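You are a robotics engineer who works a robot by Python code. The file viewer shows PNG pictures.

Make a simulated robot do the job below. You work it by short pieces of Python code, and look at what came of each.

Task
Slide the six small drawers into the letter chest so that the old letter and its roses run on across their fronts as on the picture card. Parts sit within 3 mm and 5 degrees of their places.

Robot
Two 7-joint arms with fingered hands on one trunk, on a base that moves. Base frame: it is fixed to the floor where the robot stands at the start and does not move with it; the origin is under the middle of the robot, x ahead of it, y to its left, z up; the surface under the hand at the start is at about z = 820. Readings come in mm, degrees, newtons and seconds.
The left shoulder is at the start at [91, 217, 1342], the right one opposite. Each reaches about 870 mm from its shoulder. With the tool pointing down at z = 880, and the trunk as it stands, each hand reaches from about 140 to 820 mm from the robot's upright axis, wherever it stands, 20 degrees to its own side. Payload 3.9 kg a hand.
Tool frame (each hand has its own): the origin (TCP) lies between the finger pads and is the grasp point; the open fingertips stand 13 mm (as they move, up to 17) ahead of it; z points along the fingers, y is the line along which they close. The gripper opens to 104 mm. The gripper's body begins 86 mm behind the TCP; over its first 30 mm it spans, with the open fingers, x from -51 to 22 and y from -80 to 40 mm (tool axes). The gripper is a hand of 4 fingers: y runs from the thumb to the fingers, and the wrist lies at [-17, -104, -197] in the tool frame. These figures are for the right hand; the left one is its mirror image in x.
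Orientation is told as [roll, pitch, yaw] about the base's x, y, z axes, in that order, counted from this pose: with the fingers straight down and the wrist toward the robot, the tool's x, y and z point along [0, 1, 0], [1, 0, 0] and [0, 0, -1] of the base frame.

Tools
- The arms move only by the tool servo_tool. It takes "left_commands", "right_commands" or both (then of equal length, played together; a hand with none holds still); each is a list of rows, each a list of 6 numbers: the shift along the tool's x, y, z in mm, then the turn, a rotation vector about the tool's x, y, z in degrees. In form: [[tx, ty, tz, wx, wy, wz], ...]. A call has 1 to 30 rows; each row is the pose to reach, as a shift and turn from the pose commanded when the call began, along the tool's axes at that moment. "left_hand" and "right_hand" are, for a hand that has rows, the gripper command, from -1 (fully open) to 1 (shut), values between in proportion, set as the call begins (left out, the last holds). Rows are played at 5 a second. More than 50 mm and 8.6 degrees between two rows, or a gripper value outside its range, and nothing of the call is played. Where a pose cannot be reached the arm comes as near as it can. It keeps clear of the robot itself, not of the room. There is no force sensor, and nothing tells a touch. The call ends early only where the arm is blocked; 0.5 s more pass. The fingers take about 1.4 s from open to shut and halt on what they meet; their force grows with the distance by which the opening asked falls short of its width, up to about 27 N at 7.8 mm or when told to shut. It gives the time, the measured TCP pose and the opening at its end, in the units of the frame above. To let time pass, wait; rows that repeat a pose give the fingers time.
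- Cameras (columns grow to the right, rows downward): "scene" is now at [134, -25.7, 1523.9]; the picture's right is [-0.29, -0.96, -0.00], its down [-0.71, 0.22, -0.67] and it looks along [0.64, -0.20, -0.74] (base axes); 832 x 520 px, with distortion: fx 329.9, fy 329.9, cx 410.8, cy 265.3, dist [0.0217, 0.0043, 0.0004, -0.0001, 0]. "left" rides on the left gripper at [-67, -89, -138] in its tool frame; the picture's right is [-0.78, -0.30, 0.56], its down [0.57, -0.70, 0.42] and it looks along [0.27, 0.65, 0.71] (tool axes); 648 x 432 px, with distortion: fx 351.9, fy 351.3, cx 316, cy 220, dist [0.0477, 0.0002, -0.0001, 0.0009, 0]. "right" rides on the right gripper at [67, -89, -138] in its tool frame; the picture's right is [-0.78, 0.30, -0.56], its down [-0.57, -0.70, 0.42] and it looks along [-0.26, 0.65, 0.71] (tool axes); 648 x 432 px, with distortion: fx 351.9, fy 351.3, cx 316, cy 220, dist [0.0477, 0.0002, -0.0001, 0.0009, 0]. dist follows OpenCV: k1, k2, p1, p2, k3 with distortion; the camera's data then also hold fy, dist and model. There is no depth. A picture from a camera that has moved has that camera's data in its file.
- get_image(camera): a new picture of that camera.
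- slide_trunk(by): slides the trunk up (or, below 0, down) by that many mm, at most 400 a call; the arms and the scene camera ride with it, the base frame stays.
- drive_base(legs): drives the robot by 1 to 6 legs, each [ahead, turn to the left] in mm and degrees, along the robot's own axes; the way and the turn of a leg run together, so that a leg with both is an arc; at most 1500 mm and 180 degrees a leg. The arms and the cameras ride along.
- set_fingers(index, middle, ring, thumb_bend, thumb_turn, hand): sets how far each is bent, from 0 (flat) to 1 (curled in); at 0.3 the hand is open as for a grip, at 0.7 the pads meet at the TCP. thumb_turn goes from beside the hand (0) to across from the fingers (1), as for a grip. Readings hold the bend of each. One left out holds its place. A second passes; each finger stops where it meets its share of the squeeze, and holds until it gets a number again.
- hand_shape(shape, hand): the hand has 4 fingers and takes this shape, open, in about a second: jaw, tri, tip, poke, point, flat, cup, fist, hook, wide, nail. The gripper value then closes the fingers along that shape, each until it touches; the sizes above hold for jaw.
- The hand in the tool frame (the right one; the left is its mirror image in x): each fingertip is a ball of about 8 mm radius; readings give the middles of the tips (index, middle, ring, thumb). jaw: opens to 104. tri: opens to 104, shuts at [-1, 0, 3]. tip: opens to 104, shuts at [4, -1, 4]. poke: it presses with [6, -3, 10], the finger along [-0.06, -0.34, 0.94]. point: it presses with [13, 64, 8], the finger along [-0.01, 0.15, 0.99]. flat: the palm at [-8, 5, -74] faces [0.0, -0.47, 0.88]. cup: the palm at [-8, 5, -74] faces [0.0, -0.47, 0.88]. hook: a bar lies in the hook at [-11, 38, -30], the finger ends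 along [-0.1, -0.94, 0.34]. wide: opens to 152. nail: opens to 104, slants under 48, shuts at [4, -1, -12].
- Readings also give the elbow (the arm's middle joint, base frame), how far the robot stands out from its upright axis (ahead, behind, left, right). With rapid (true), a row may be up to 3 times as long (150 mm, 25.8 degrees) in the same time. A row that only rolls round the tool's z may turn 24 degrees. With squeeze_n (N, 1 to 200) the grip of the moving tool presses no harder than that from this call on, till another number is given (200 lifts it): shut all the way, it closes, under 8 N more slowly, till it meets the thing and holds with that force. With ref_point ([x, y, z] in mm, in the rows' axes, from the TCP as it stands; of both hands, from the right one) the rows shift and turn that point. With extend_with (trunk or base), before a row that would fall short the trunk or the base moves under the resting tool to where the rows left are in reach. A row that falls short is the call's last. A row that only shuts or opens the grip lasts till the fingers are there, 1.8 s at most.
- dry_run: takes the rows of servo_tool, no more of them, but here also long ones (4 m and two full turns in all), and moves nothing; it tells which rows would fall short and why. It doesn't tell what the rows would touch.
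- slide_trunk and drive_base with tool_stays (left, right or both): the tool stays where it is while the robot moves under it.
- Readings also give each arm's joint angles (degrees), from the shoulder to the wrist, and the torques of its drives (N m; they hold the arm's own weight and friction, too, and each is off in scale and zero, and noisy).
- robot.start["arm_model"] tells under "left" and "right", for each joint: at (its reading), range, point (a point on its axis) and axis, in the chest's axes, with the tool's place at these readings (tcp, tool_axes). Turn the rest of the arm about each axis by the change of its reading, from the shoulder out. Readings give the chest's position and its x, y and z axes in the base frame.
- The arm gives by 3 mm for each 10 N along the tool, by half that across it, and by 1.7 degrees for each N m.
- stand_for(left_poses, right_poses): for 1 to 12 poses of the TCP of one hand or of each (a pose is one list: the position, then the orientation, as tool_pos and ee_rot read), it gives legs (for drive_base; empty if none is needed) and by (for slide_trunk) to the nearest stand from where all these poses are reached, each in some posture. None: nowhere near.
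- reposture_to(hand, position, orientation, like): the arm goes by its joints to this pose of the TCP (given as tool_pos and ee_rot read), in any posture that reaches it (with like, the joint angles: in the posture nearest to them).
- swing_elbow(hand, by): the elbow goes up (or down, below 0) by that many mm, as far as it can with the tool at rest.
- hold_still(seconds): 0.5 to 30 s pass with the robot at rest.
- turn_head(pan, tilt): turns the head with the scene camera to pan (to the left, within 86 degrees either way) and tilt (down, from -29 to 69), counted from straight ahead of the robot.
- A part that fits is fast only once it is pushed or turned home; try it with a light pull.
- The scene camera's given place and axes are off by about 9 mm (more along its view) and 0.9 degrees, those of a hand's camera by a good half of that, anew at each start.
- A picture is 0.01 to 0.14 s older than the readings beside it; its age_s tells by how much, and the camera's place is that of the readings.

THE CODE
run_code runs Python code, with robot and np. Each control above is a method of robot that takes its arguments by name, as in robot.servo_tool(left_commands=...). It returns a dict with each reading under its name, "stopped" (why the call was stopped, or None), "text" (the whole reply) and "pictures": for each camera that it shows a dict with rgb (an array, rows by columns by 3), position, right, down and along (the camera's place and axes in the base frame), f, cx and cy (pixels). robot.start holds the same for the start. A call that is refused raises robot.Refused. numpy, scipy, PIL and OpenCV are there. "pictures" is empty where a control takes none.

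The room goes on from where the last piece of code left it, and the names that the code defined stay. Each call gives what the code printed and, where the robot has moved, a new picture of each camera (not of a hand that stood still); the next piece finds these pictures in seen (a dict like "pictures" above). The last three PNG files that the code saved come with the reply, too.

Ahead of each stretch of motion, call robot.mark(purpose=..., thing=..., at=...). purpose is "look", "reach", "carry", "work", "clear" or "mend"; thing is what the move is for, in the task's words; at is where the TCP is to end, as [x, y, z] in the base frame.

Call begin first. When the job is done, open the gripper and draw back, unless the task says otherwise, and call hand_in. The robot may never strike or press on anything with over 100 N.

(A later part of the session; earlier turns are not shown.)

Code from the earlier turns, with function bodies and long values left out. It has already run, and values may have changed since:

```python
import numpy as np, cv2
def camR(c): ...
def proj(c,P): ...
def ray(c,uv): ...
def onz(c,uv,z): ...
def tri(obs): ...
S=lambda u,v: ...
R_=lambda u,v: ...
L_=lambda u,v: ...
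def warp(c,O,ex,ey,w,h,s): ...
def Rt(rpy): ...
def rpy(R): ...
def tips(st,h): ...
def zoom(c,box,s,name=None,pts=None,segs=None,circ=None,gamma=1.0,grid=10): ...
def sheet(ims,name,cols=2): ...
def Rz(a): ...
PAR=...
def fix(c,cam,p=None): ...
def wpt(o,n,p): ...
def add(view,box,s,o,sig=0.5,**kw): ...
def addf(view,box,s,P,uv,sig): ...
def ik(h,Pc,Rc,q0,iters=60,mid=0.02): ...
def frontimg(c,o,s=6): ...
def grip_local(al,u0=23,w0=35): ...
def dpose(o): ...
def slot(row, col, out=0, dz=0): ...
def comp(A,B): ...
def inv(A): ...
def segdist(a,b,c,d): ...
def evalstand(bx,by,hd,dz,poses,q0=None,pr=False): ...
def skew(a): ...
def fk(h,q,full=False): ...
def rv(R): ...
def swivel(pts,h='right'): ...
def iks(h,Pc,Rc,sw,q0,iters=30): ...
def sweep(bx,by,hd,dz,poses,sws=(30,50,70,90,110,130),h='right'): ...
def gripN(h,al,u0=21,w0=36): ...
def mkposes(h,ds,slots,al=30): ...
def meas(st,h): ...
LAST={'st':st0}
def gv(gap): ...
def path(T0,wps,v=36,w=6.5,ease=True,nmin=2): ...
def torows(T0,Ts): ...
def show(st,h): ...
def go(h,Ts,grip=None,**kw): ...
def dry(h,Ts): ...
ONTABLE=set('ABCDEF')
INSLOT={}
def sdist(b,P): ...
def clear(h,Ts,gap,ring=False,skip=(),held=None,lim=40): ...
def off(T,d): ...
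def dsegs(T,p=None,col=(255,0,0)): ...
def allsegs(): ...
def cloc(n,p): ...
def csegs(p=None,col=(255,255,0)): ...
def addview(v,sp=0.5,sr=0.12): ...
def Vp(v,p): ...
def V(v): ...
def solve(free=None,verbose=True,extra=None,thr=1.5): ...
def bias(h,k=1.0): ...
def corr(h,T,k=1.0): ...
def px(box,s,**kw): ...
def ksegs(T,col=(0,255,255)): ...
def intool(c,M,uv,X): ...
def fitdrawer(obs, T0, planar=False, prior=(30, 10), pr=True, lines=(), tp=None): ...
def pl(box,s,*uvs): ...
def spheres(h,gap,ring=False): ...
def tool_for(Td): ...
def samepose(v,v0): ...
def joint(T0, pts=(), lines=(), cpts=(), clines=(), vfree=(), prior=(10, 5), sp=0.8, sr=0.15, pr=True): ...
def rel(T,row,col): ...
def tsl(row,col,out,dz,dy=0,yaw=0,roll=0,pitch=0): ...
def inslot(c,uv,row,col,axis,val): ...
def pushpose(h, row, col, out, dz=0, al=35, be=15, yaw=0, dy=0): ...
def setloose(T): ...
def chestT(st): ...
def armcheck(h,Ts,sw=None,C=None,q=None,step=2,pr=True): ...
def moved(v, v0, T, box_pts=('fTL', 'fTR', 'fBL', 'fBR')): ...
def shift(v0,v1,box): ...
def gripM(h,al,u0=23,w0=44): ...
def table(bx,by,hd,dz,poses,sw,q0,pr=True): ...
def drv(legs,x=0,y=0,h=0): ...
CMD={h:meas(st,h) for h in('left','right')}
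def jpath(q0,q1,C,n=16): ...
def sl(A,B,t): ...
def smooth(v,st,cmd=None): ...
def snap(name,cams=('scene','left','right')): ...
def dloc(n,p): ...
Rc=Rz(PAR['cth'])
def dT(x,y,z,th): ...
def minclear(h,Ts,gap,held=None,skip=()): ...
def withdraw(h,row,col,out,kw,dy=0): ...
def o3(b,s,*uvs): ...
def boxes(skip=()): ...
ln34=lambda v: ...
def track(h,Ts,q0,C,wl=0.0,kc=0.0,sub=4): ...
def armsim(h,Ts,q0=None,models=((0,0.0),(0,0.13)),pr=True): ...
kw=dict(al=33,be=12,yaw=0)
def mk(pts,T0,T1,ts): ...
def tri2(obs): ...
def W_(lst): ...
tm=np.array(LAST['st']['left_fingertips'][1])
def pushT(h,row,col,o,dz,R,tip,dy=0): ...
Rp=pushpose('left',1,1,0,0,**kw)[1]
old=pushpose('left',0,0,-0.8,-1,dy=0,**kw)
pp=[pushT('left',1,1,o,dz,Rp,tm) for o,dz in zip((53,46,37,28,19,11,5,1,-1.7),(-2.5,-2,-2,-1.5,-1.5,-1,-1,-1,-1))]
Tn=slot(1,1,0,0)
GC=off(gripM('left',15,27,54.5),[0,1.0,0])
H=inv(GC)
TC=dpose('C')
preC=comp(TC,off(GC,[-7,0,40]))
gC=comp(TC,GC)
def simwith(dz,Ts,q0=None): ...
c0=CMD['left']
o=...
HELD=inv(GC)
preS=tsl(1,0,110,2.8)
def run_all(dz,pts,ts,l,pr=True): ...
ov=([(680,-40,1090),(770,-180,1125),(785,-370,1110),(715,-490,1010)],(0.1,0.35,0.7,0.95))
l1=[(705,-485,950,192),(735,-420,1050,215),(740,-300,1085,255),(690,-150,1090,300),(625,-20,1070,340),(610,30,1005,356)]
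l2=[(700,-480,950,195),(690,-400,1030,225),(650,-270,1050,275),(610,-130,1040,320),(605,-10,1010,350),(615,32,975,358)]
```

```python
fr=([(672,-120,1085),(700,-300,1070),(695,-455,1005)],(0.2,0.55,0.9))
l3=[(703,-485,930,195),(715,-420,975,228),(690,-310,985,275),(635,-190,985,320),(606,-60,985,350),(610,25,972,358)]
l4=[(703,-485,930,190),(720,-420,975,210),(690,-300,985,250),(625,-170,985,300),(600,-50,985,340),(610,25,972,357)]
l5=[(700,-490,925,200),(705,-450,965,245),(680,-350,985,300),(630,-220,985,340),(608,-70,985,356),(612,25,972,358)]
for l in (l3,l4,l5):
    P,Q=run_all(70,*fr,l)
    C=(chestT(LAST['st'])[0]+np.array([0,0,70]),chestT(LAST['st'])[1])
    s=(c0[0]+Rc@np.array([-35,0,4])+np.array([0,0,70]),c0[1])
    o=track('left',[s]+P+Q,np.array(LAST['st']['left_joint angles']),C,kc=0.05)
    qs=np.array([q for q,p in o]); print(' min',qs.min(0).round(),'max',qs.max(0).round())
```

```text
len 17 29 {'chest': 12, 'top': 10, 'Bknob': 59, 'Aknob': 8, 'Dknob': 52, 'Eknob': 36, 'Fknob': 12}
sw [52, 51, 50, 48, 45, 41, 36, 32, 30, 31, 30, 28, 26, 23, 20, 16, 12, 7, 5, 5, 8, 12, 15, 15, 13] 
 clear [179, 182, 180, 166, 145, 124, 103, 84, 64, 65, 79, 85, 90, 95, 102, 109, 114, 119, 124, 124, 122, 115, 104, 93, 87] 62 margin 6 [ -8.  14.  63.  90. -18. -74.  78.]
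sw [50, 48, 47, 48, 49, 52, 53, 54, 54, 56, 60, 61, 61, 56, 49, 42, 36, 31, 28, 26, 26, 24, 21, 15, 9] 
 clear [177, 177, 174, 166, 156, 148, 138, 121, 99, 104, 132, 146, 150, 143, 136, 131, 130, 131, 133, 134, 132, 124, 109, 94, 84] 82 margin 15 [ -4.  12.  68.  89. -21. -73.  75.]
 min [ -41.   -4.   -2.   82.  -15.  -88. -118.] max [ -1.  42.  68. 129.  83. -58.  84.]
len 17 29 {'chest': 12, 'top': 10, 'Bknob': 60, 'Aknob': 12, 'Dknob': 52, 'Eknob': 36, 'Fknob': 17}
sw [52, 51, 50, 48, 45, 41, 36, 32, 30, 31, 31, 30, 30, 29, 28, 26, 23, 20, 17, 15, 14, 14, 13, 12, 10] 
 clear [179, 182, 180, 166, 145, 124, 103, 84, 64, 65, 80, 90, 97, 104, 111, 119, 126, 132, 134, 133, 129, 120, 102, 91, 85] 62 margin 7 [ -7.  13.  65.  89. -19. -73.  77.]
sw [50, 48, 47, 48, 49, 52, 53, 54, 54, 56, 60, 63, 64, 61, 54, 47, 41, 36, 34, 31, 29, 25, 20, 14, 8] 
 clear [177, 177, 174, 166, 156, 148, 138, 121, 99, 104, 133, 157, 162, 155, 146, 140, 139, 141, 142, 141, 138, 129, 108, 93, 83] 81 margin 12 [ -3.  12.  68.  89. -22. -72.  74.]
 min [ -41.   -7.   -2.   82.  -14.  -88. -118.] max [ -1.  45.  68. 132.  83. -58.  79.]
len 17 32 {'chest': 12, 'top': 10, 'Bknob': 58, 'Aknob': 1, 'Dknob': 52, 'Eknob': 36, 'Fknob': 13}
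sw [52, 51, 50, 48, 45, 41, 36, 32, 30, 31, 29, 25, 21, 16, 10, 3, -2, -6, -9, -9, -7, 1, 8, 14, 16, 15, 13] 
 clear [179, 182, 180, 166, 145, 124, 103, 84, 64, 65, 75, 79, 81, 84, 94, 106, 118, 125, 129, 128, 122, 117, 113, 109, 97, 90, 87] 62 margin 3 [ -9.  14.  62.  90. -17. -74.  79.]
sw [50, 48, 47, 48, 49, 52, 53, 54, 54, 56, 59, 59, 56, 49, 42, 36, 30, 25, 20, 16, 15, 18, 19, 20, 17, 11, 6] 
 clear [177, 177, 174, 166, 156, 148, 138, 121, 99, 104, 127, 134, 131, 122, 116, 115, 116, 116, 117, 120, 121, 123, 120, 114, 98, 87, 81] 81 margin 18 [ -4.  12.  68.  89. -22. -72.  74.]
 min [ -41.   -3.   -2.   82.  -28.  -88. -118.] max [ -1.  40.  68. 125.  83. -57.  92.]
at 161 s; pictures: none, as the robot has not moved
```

```python
l6=[(712,-487,940,190),(770,-420,1040,208),(800,-290,1080,245),(755,-130,1085,290),(660,0,1085,330),(610,35,1030,354)]
l7=[(712,-487,940,192),(770,-420,1040,215),(790,-290,1080,262),(735,-130,1085,310),(640,0,1080,348),(610,35,1020,358)]
l8=[(712,-487,940,188),(770,-420,1040,200),(800,-290,1080,228),(760,-120,1085,270),(665,15,1085,315),(610,45,1035,348)]
C=(chestT(LAST['st'])[0]+np.array([0,0,70]),chestT(LAST['st'])[1])
s=(c0[0]+Rc@np.array([-35,0,4])+np.array([0,0,70]),c0[1])
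for rch in (fr,ov):
  for l in (l6,l7,l8):
    P,Q=run_all(70,*rch,l)
    for kc in (0,0.13):
        o=track('left',[s]+P+Q,np.array(LAST['st']['left_joint angles']),C,kc=kc)
        qs=np.array([q for q,p in o]); print('   min',qs.min(0).round(),'max',qs.max(0).round())
```

```text
len 17 31 {'chest': 12, 'top': 10, 'Dknob': 52, 'Eknob': 36, 'Fknob': 36}
sw [52, 51, 50, 48, 45, 41, 36, 32, 30, 31, 31, 30, 30, 29, 28, 27, 26, 24, 23, 22, 21, 20, 18, 15, 14, 12] 
 clear [179, 182, 180, 166, 145, 124, 103, 84, 64, 65, 81, 94, 102, 107, 109, 112, 117, 122, 126, 132, 140, 144, 139, 109, 93, 86] 62 margin 24 [ -8.  13.  64.  90. -18. -74.  78.]
sw [50, 48, 47, 48, 49, 52, 53, 54, 54, 56, 60, 63, 65, 64, 61, 56, 50, 44, 38, 33, 29, 23, 16, 9, 5, 1] 
 clear [177, 177, 174, 166, 156, 148, 138, 121, 99, 104, 134, 164, 187, 196, 193, 184, 174, 166, 160, 157, 157, 150, 135, 103, 87, 79] 78 margin 24 [  1.  11.  73.  88. -25. -71.  70.]
   min [ -42.    3.    9.   81.  -17.  -89. -118.] max [  1.  34.  69. 120.  84. -74.  75.]
   min [ -40.    2.   -8.   82.  -23.  -87. -119.] max [ -1.  59.  76. 120.  85. -60.  65.]
len 17 31 {'chest': 12, 'top': 10, 'Dknob': 52, 'Eknob': 36, 'Fknob': 38}
sw [52, 51, 50, 48, 45, 41, 36, 32, 30, 31, 30, 30, 29, 27, 26, 24, 23, 21, 20, 19, 18, 18, 18, 17, 16, 15] 
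 clear [179, 182, 180, 166, 145, 124, 103, 84, 64, 65, 80, 92, 99, 102, 103, 104, 108, 112, 118, 121, 128, 135, 136, 111, 95, 88] 62 margin 23 [-10.  14.  62.  90. -17. -74.  80.]
sw [50, 48, 47, 48, 49, 52, 53, 54, 54, 56, 60, 62, 64, 63, 59, 54, 49, 43, 38, 32, 27, 20, 14, 9, 5, 1] 
 clear [177, 177, 174, 166, 156, 148, 138, 121, 99, 104, 133, 162, 184, 189, 185, 175, 166, 159, 154, 148, 145, 140, 129, 103, 87, 79] 78 margin 22 [  1.  11.  73.  88. -25. -71.  70.]
   min [ -42.    4.    9.   81.  -16.  -91. -118.] max [  1.  34.  67. 121.  84. -74.  77.]
   min [ -40.    2.   -8.   82.  -23.  -90. -119.] max [ -1.  58.  77. 122.  82. -60.  65.]
len 17 31 {'chest': 12, 'top': 10, 'Dknob': 52, 'Eknob': 36, 'Fknob': 38}
sw [52, 51, 50, 48, 45, 41, 36, 32, 30, 31, 31, 31, 31, 31, 30, 29, 28, 27, 26, 25, 23, 21, 18, 13, 11, 9] 
 clear [179, 182, 180, 166, 145, 124, 103, 84, 64, 65, 82, 96, 107, 115, 120, 123, 129, 136, 142, 149, 153, 152, 141, 107, 90, 84] 62 margin 24 [ -6.  13.  66.  89. -20. -73.  76.]
sw [50, 48, 47, 48, 49, 52, 53, 54, 54, 56, 60, 63, 65, 65, 61, 56, 49, 43, 38, 33, 28, 23, 17, 8, 4, 0] 
 clear [177, 177, 174, 166, 156, 148, 138, 121, 99, 104, 135, 167, 192, 200, 201, 190, 180, 173, 169, 168, 165, 156, 138, 103, 85, 79] 77 margin 25 [  2.  11.  74.  88. -26. -70.  69.]
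   min [ -42.    3.    9.   81.  -18.  -91. -118.] max [  1.  36.  72. 119.  84. -73.  72.]
   min [ -40.    3.   -8.   82.  -23.  -87. -119.] max [ -1.  61.  77. 119.  90. -60.  65.]
len 20 31 {'chest': 12, 'top': 10, 'Dknob': 52, 'Eknob': 36, 'Fknob': 36}
sw [52, 52, 50, 49, 49, 48, 46, 44, 42, 40, 40, 40, 41, 41, 40, 39, 38, 37, 36, 35, 33, 32, 31, 29, 26, 24, 22, 21] 
 clear [179, 188, 189, 182, 172, 165, 156, 134, 111, 85, 73, 85, 104, 117, 126, 130, 133, 138, 143, 147, 151, 159, 165, 163, 140, 106, 97, 93] 73 margin 23 [-15.  16.  57.  90. -13. -75.  84.]
sw [50, 48, 47, 49, 53, 57, 60, 62, 62, 62, 61, 63, 66, 68, 68, 65, 60, 54, 48, 42, 36, 31, 26, 20, 12, 7, 3, -1] 
 clear [177, 182, 183, 182, 183, 182, 164, 180, 157, 123, 107, 128, 161, 188, 203, 203, 194, 182, 171, 164, 158, 157, 155, 145, 121, 91, 82, 78] 78 margin 24 [  1.  11.  73.  88. -25. -71.  70.]
   min [ -42.    6.    3.   81.  -12.  -89. -118.] max [  1.  50.  67. 121.  84. -70.  82.]
   min [ -40.    2.  -12.   82.  -23.  -89. -119.] max [ -0.  61.  76. 120.  88. -58.  65.]
len 20 31 {'chest': 12, 'top': 10, 'Dknob': 52, 'Eknob': 36, 'Fknob': 38}
sw [52, 52, 50, 49, 49, 48, 46, 44, 42, 40, 40, 40, 40, 40, 39, 38, 36, 34, 33, 31, 29, 28, 28, 27, 27, 26, 25, 23] 
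 clear [179, 188, 189, 182, 172, 165, 156, 134, 111, 85, 73, 85, 103, 115, 121, 123, 125, 127, 130, 135, 139, 144, 152, 156, 140, 108, 99, 95] 73 margin 22 [-16.  17.  56.  91. -12. -76.  86.]
sw [50, 48, 47, 49, 53, 57, 60, 62, 62, 62, 61, 63, 66, 67, 67, 64, 59, 53, 47, 41, 35, 30, 24, 17, 12, 7, 3, -1] 
 clear [177, 182, 183, 182, 183, 182, 164, 180, 157, 123, 107, 128, 160, 186, 200, 196, 186, 174, 164, 157, 151, 146, 143, 135, 119, 91, 82, 78] 78 margin 22 [  1.  11.  73.  88. -25. -71.  70.]
   min [ -42.    6.    3.   81.  -11.  -91. -118.] max [  1.  50.  67. 122.  84. -70.  84.]
   min [ -40.    2.  -12.   82.  -23.  -90. -119.] max [ -0.  60.  77. 122.  88. -58.  65.]
len 20 31 {'chest': 12, 'top': 10, 'Dknob': 52, 'Eknob': 36, 'Fknob': 38}
sw [52, 52, 50, 49, 49, 48, 46, 44, 42, 40, 40, 41, 41, 42, 42, 41, 40, 40, 39, 38, 36, 35, 33, 30, 25, 21, 19, 18] 
 clear [179, 188, 189, 182, 172, 165, 156, 134, 111, 85, 73, 86, 106, 121, 133, 140, 145, 151, 158, 163, 170, 176, 176, 168, 141, 103, 94, 90] 73 margin 24 [-13.  15.  59.  90. -15. -75.  82.]
sw [50, 48, 47, 49, 53, 57, 60, 62, 62, 62, 61, 63, 66, 68, 68, 65, 60, 53, 47, 41, 36, 31, 26, 20, 12, 5, 1, -2] 
 clear [177, 182, 183, 182, 183, 182, 164, 180, 157, 123, 107, 128, 163, 191, 197, 205, 199, 186, 177, 171, 169, 167, 161, 149, 123, 90, 81, 77] 77 margin 25 [  2.  11.  74.  88. -26. -70.  69.]
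   min [ -42.    5.    3.   81.  -14.  -89. -118.] max [  1.  50.  67. 119.  84. -70.  80.]
   min [ -40.    3.  -12.   82.  -23.  -89. -119.] max [ -0.  62.  77. 119.  91. -58.  65.]
at 161 s; pictures: none, as the robot has not moved
```

```python
robot.mark(purpose='reach',thing='last drawer (upper left)',at=[float(x) for x in gC[0]])
r=go('left',[(c0[0]+Rc@np.array(d,float),c0[1]) for d in ((-10,0,0),(-26,0,2),(-35,0,4))])
z0=LAST['st']['chest position'][2]; m0=meas(LAST['st'],'left')
r=robot.slide_trunk(by=70); LAST['st']=r
dzT=r['chest position'][2]-z0
print(r['stopped'],dzT,meas(r,'left')[0]-m0[0])
CMD['left']=(CMD['left'][0]+np.array([0,0,dzT]),CMD['left'][1]); CMD['right']=(CMD['right'][0]+np.array([0,0,dzT]),CMD['right'][1])
s=CMD['left']
P=path(s,mk(*fr[:1],s,preC,fr[1])+[preC],v=42,w=7)
m=minclear('left',P,94,None); print(len(P),{k:round(float(x)) for k,x in m.items() if x<60}); armsim('left',P)
d=dry('left',P)
if 'every row is in reach' in d['text'] and abs(dzT-70)<3:
    r=go('left',P,grip=gv(94))
    st=LAST['st']; print(st['left_shape'],st['left_bend'],swivel(fk('left',np.array(st['left_joint angles']),True)[2],'left'))
    snap('60',('scene','left'))
    zoom(V('l60'),(0,0,648,432),2,'a.png',segs=allsegs()+ksegs(TC),gamma=0.7)
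    zoom(V('s60'),(400,280,560,440),5,'b.png',segs=allsegs())
```

```text
t=161.9 stopped=None pos=[ 674.3    7.2 1003.7] rpy=[32.9, 12.0, -91.9] err=[-1.383  1.14  -0.699] roterr=[ 0.003  0.098 -0.048] gap=99.8
  q=[-42.0, 27.1, 67.7, 97.3, 83.9, -83.6, -118.6] elbow=[271.0, -81.7, 1171.9] chest=[91.2, -416.0, 1350.1] tips=[[-11.6, 59.7, 2.0], [11.0, 56.9, 5.0], [30.6, -5.7, -63.2], [2.0, -54.0, 3.4]]
None 69.70000000000005 [ 1.   0.3 69.3]
16 {'chest': 53, 'top': 48, 'C': 20, 'Cknob': 59}
sw [52, 52, 50, 47, 44, 40, 35, 32] 
 clear [180, 182, 174, 156, 135, 113, 94, 76] 72 margin 24 [ -1.  27.  10.  88.  64. -78. -48.]
sw [50, 48, 48, 49, 51, 53, 54, 54] 
 clear [177, 176, 170, 159, 151, 142, 130, 113] 111 margin 25 [ -3.  43.  -4.  89.  79. -65. -43.]
every row is in reach
left fingertips at the last pose, as now bent (base frame): [[663.0, -562.0, 929.0], [685.0, -558.0, 920.0], [716.0, -492.0, 981.0], [668.0, -448.0, 924.0]]
t=166.8 stopped=None pos=[ 668.6 -501.7  927.9] rpy=[-14.7, 0.1, -86.0] err=[-2.726  0.509  0.103] roterr=[ 0.121 -0.292 -0.125] gap=93.5
  q=[-1.2, 26.9, 10.1, 88.3, 63.6, -77.9, -47.7] elbow=[416.8, -240.3, 1164.1] chest=[91.7, -416.4, 1421.2] tips=[[-11.6, 55.2, 4.2], [11.0, 53.1, 4.1], [29.7, -6.6, -54.0], [-0.2, -56.0, 3.1]]
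tri [0.34, 0.34, 0.95, 0.33, 0.98] 32.176244681842505
at 167 s; pictures: scene, right, left, a.png, b.png
```

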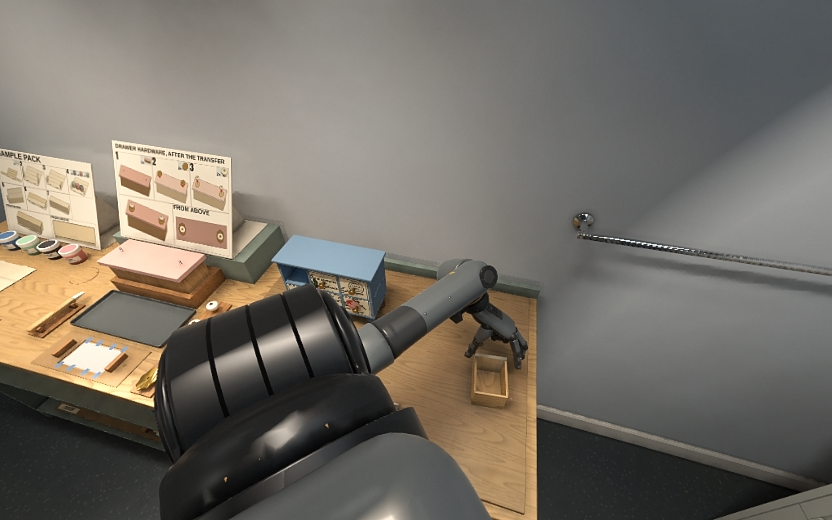

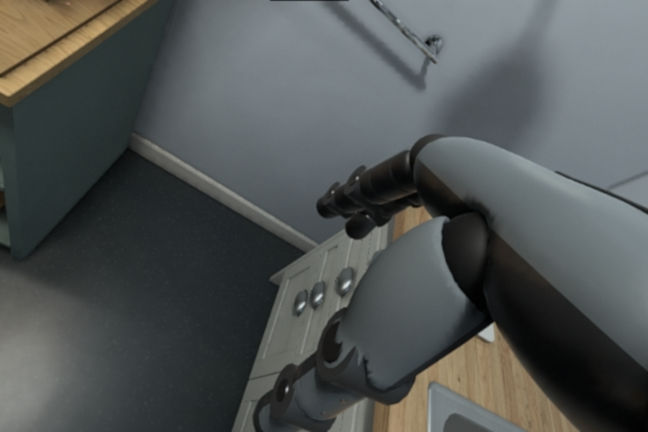

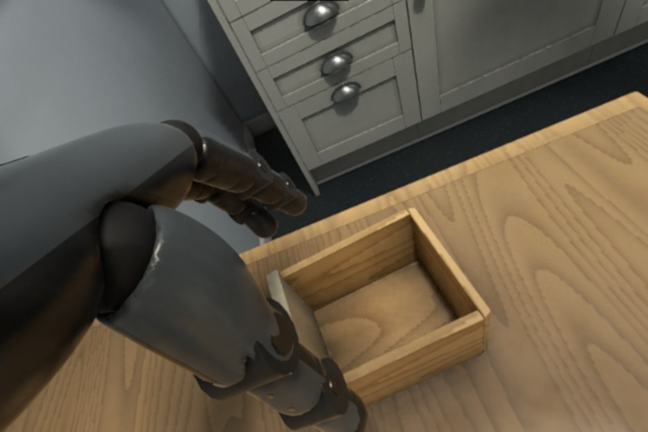

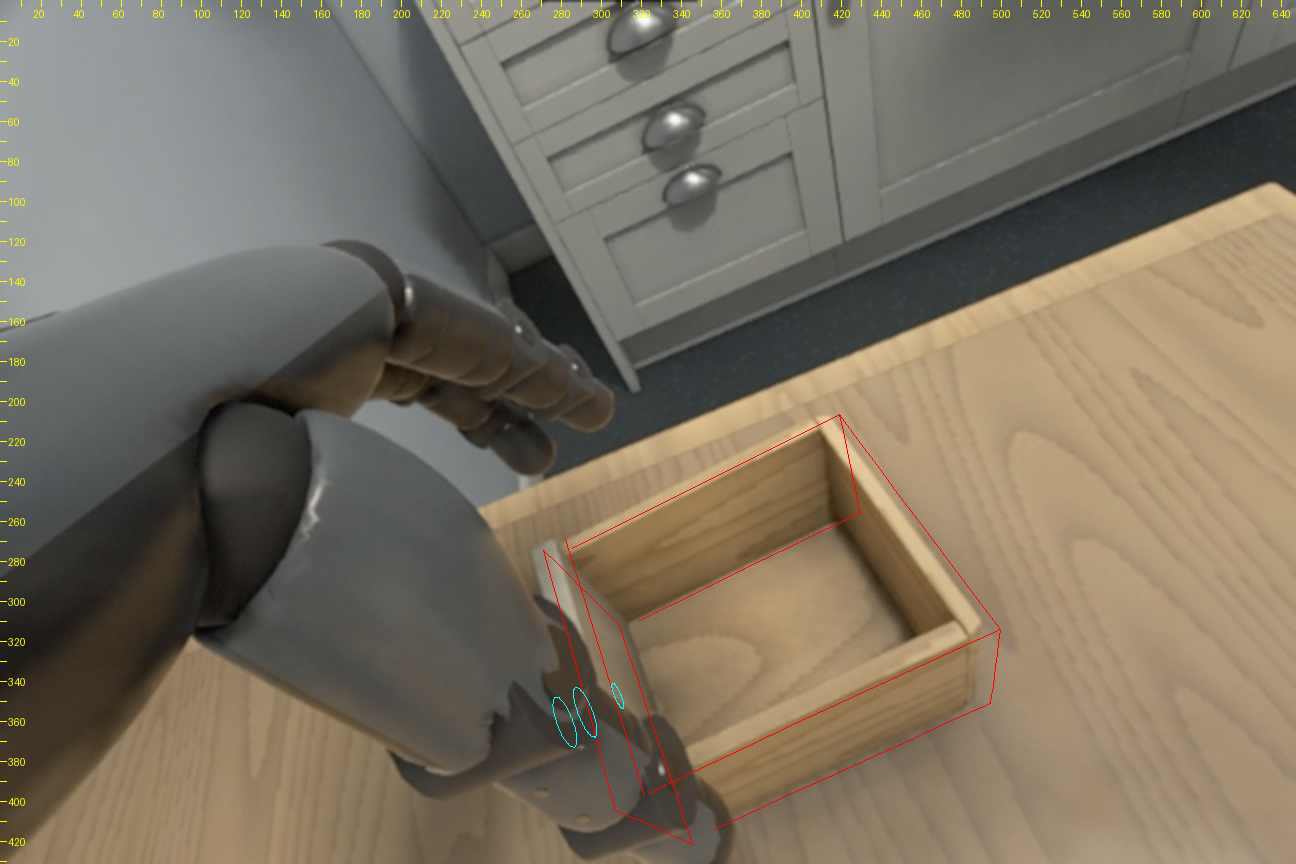

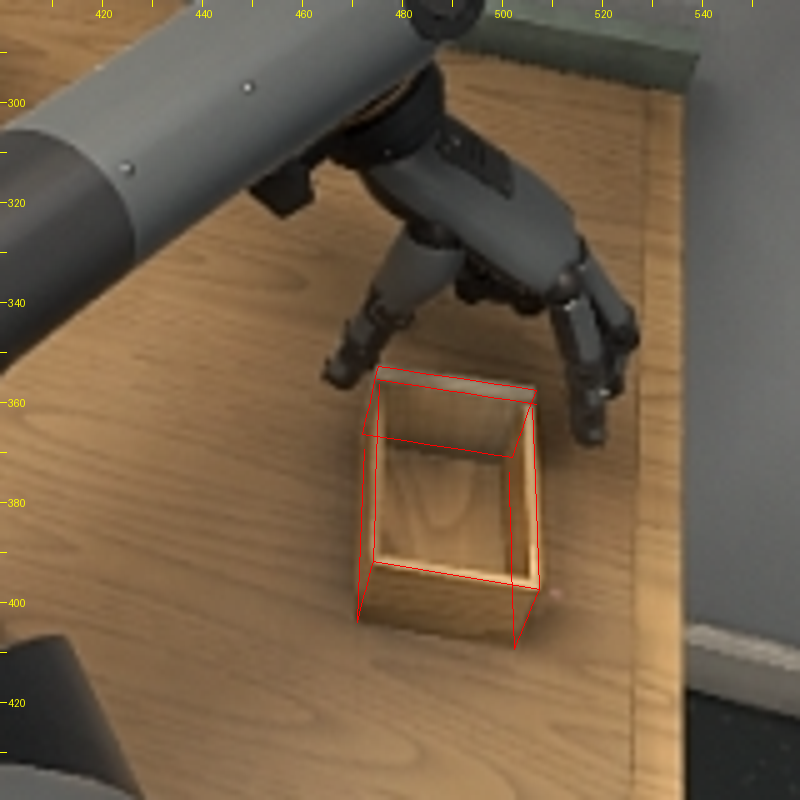

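```python
b=(250,190,510,420)
zoom(V('l60'),b,5,'a.png',gamma=0.7)
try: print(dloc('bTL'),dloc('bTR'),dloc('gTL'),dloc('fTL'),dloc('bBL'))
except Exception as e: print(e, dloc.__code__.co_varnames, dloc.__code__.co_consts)
```

```text
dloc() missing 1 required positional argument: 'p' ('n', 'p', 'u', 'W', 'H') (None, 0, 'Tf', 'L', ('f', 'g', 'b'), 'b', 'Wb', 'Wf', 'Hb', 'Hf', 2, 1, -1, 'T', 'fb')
at 167 s; pictures: a.png
```

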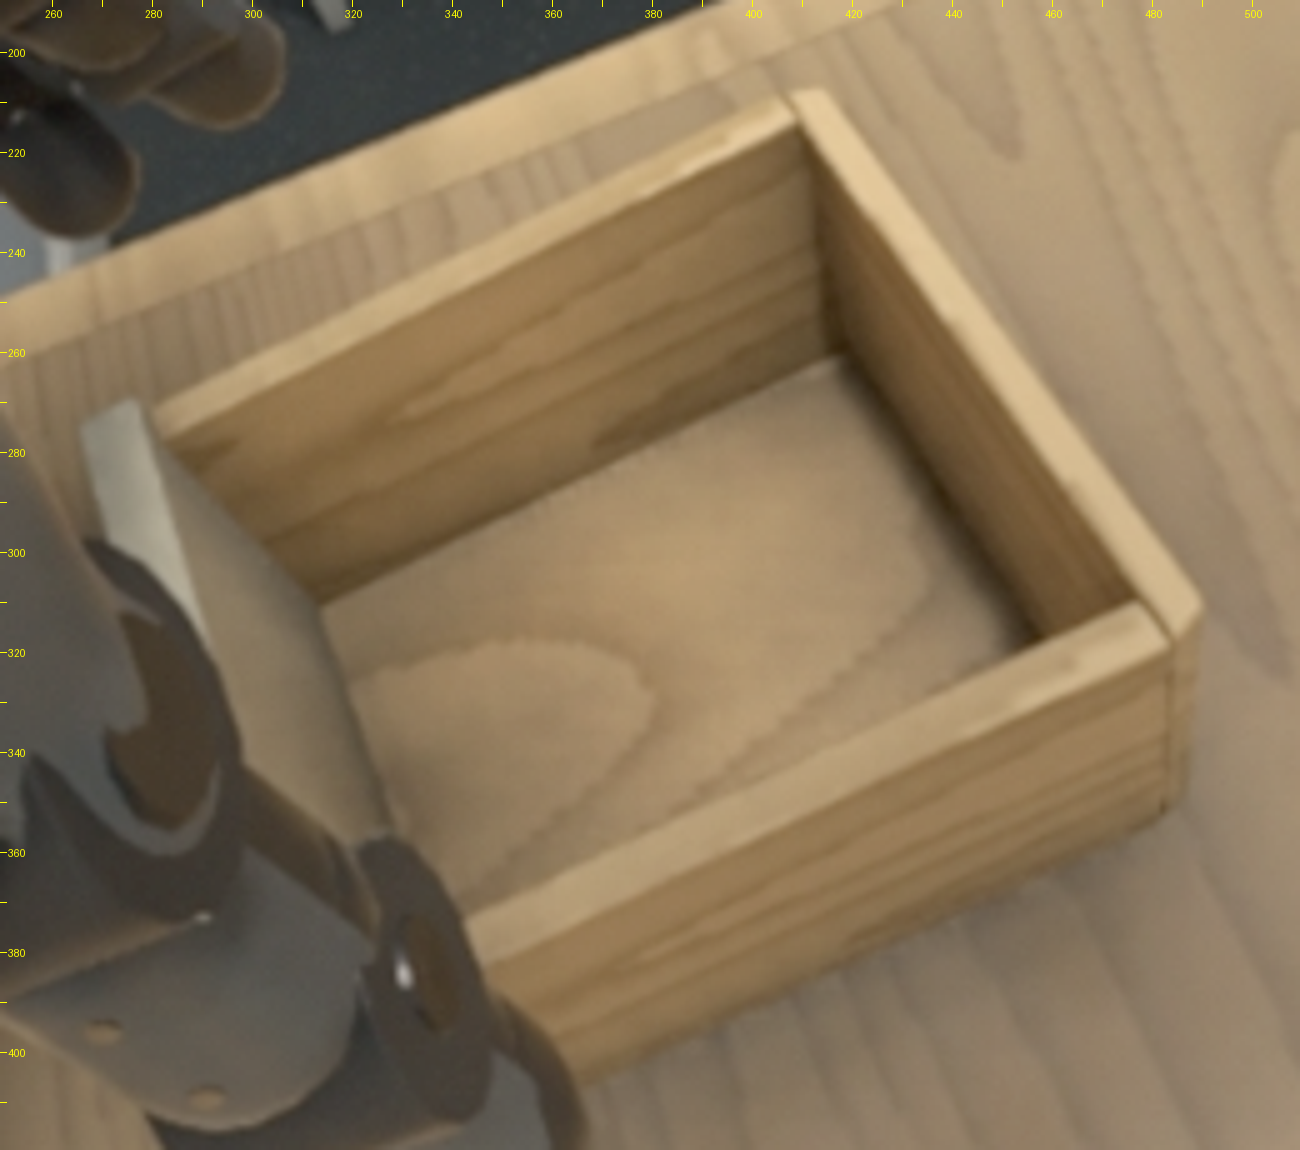

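```python
print(ln34)
oC=px(b,5,fTL=(78,427),gTL=(135,397),bTL=(819,83),bTR=(1207,606),bBR=(1186,803))
TCa=fitdrawer([('l60',oC)],TC,planar=True)
TCb=fitdrawer([('l60',oC)],TC,planar=False)
print({k:PAR[k] for k in ('L','Wb','Hb','Wf','Hf','Tf','fb') if k in PAR})
zoom(V('l60'),b,5,'a.png',gamma=0.7,segs=dsegs(TCa))
```

```text
<function <lambda> at 0x7f380b823100>
fit [ 694.345 -501.447  833.297] [   0.       0.    -175.444] sd [0.199 0.265 0.203] 
  res [ 0.8 -0.3  0.3  0.1 -1.2  0.3 -0.6  1.1  1.  -1.1]
fit [ 695.115 -500.361  834.82 ] [  -0.408    1.093 -174.994] sd [0.32  0.499 0.606 0.37  0.423 0.256] 
  res [ 0.2 -0.6 -0.2 -0.1 -1.2  0.6  0.3  0.2  0.3 -0.2]
{'L': np.float64(97.82836785124236), 'Wb': np.float64(72.84463585426754), 'Hb': np.float64(61.848980212999855), 'Wf': np.float64(75.4874118191933), 'Hf': np.float64(65.95380377466381), 'Tf': np.float64(7.568503120253753), 'fb': np.float64(1.4189881939259195)}
at 167 s; pictures: a.png
```

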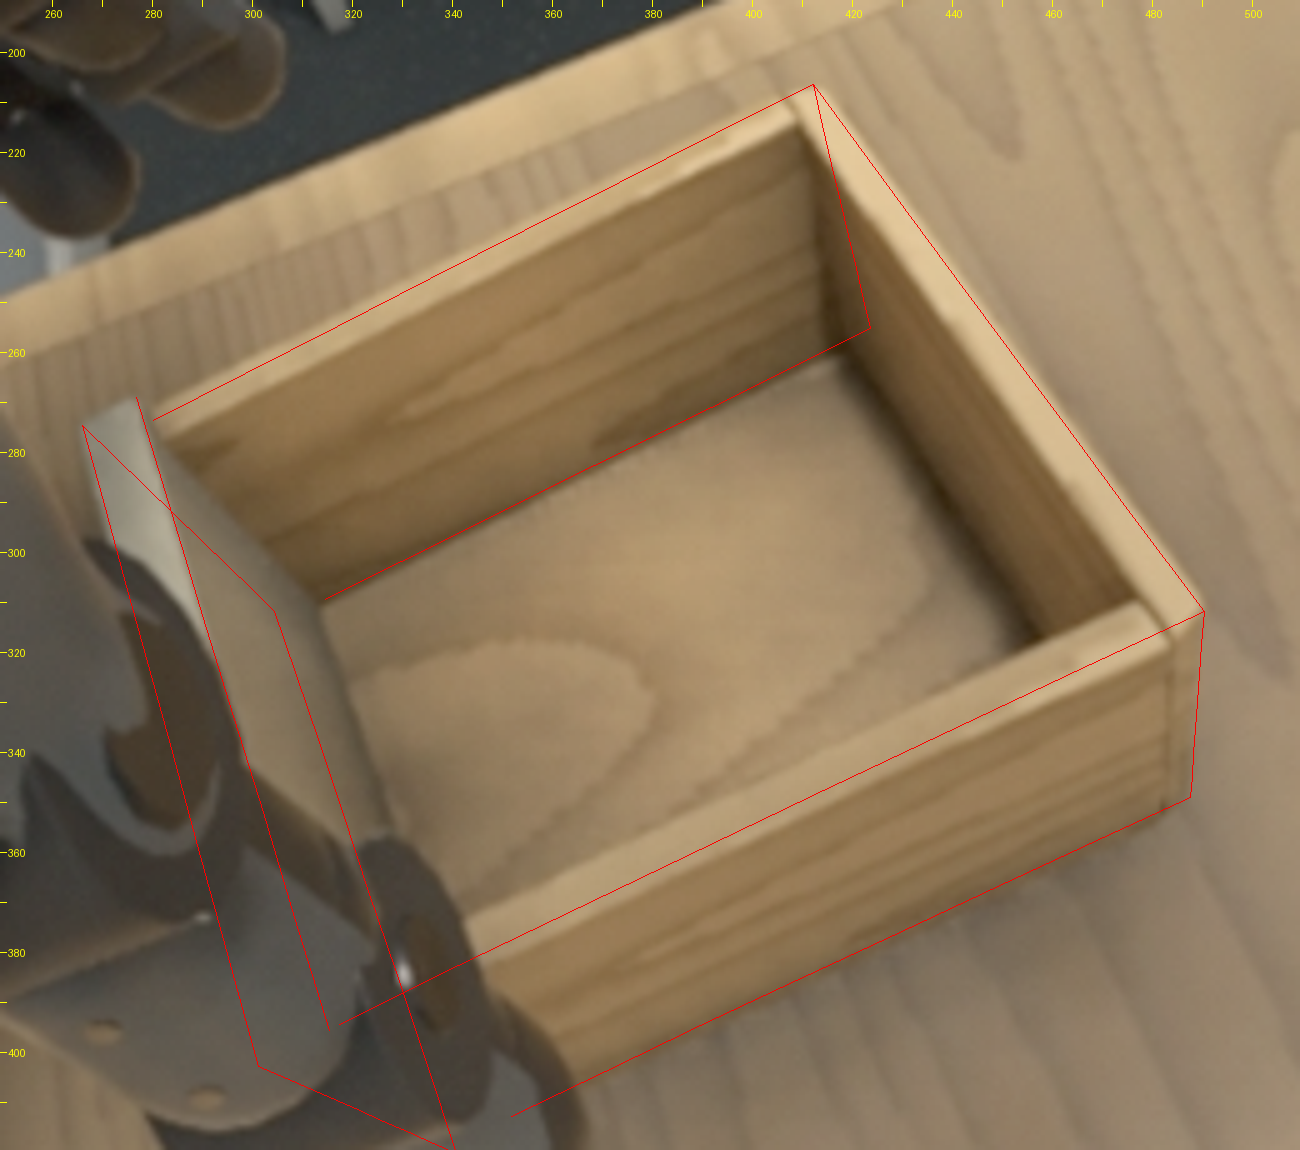

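```python
TC=TCa
GC=off(gripM('left',15,28,54),[0,1.0,0])
Tg=corr('left',comp(TC,GC),0.4)
mid=corr('left',comp(TC,off(GC,[-3.5,0,22])),0.4)
P=path(CMD['left'],[mid,Tg],v=14,w=4)
r=go('left',P)
snap('61',('left',))
M=meas(LAST['st'],'left');T=TC
print(comp(inv(T),M)[0], rpy(comp(inv(T),M)[1]),[ (inv(T)[0]+inv(T)[1]@t).round(1) for t in tips(LAST['st'],'left')])
zoom(V('l61'),(200,140,500,420),4,'a.png',segs=dsegs(TC),gamma=0.7)
```

```text
t=168.0 stopped=None pos=[ 668.1 -504.7  886.9] rpy=[-15.3, 0.1, -85.5] err=[ 0.497  0.172 -0.356] roterr=[ 0.124  0.19  -0.106] gap=93.5
  q=[0.8, 25.5, 8.6, 80.5, 63.5, -73.8, -52.1] elbow=[416.7, -250.0, 1164.1] chest=[91.7, -416.5, 1421.2] tips=[[-11.6, 55.2, 4.2], [11.0, 53.1, 4.1], [29.7, -6.6, -54.0], [-0.2, -56.0, 3.1]]
[26.42   1.157 53.603] [-15.3     0.1    89.944] [array([38.8, 56.3, 52.5]), array([16.9, 54.3, 46.7]), array([-16.5,  -5.3,  97.9]), array([ 27.4, -54.8,  50.8])]
at 168 s; pictures: scene, left, a.png
```

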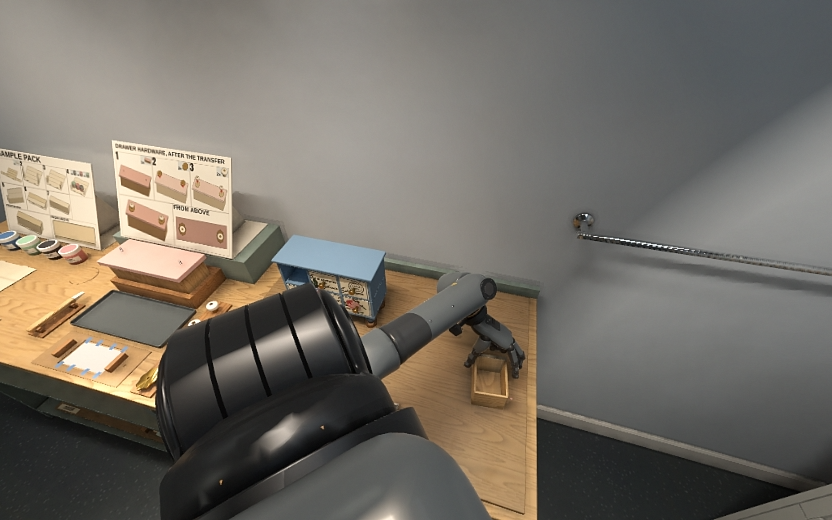

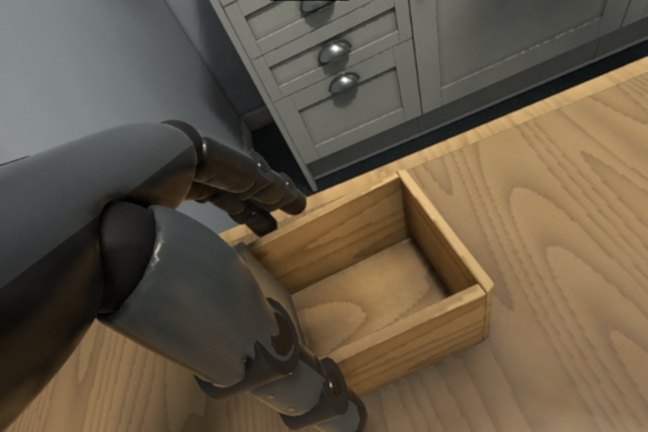

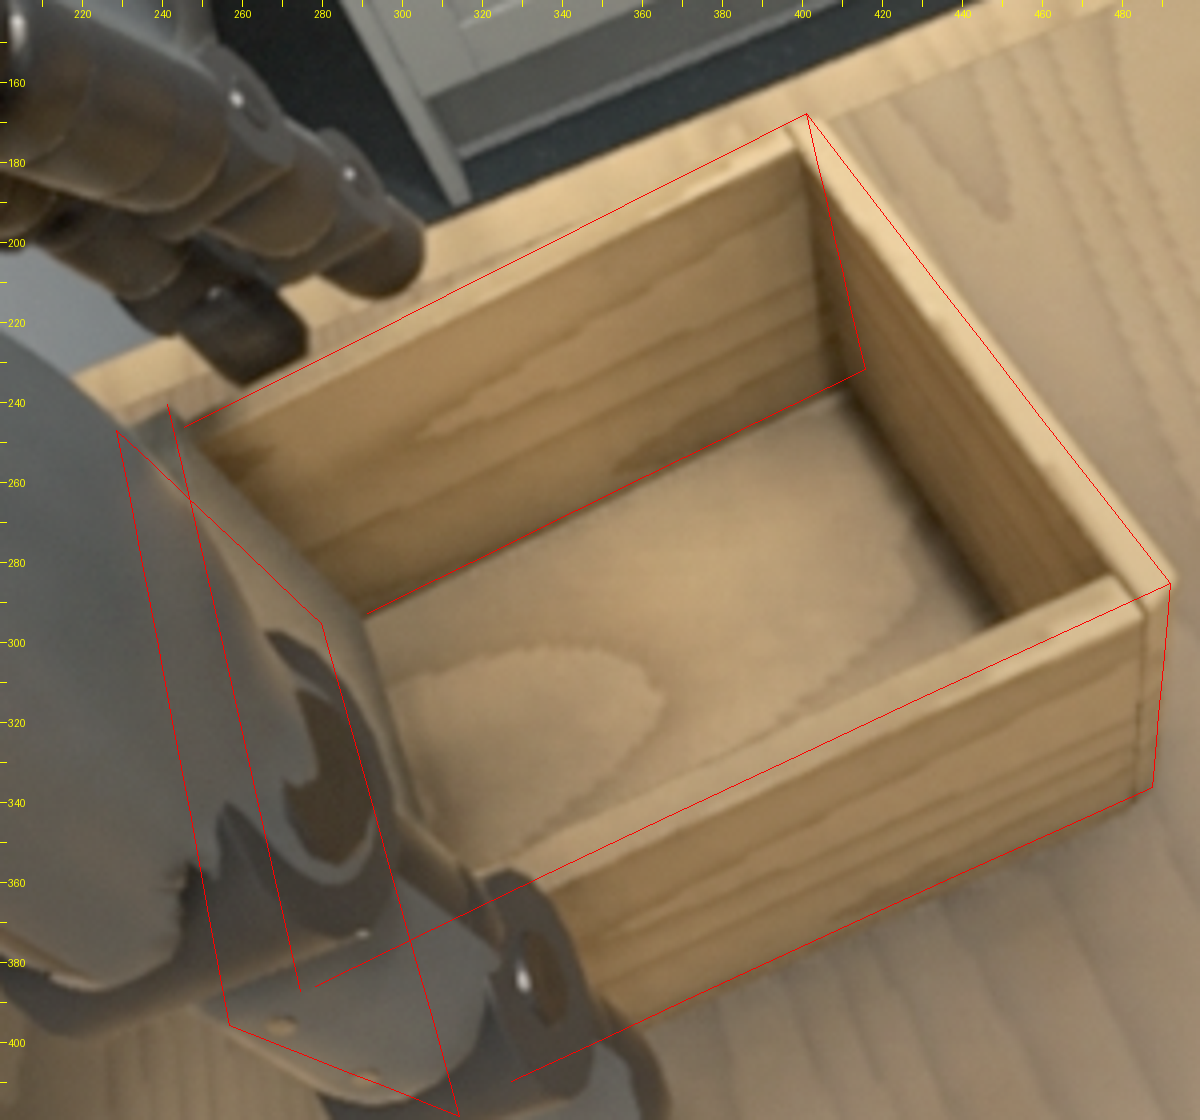

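```python
Tg=comp(TC,off(GC,[0.5,0,0.6]))
r=go('left',[Tg]*7,grip=1,squeeze_n=15)
print(LAST['st']['left_bend'])
snap('62',('left',))
M=meas(LAST['st'],'left');T=TC
print(comp(inv(T),M)[0], rpy(comp(inv(T),M)[1]),[ (inv(T)[0]+inv(T)[1]@t).round(1) for t in tips(LAST['st'],'left')])
b=(200,140,510,420)
zoom(V('l62'),b,4,'a.png',segs=dsegs(TC),gamma=0.7)
zoom(V('l62'),b,4,'b.png',gamma=0.7)
```

```text
t=169.9 stopped=None pos=[ 665.7 -503.6  887.5] rpy=[-15.1, 0.1, -85.4] err=[-0.314  1.108 -0.397] roterr=[0.092 0.108 0.044] gap=71.1
  q=[0.4, 25.4, 8.6, 81.1, 63.4, -73.8, -51.9] elbow=[417.1, -250.1, 1161.3] chest=[91.7, -416.5, 1421.2] tips=[[-10.9, 43.2, 3.8], [11.4, 42.8, 3.8], [29.7, -6.6, -60.1], [0.6, -43.9, 3.5]]
[0.43, 0.43, 0.99, 0.43, 0.99]
[28.725 -0.13  54.203] [-15.1     0.1    90.044] [array([40.2, 43.1, 53.3]), array([18.7, 42.7, 47.5]), array([-15.6,  -6.7, 104.5]), array([ 29.1, -44. ,  50.7])]
at 170 s; pictures: scene, left, a.png, b.png
```

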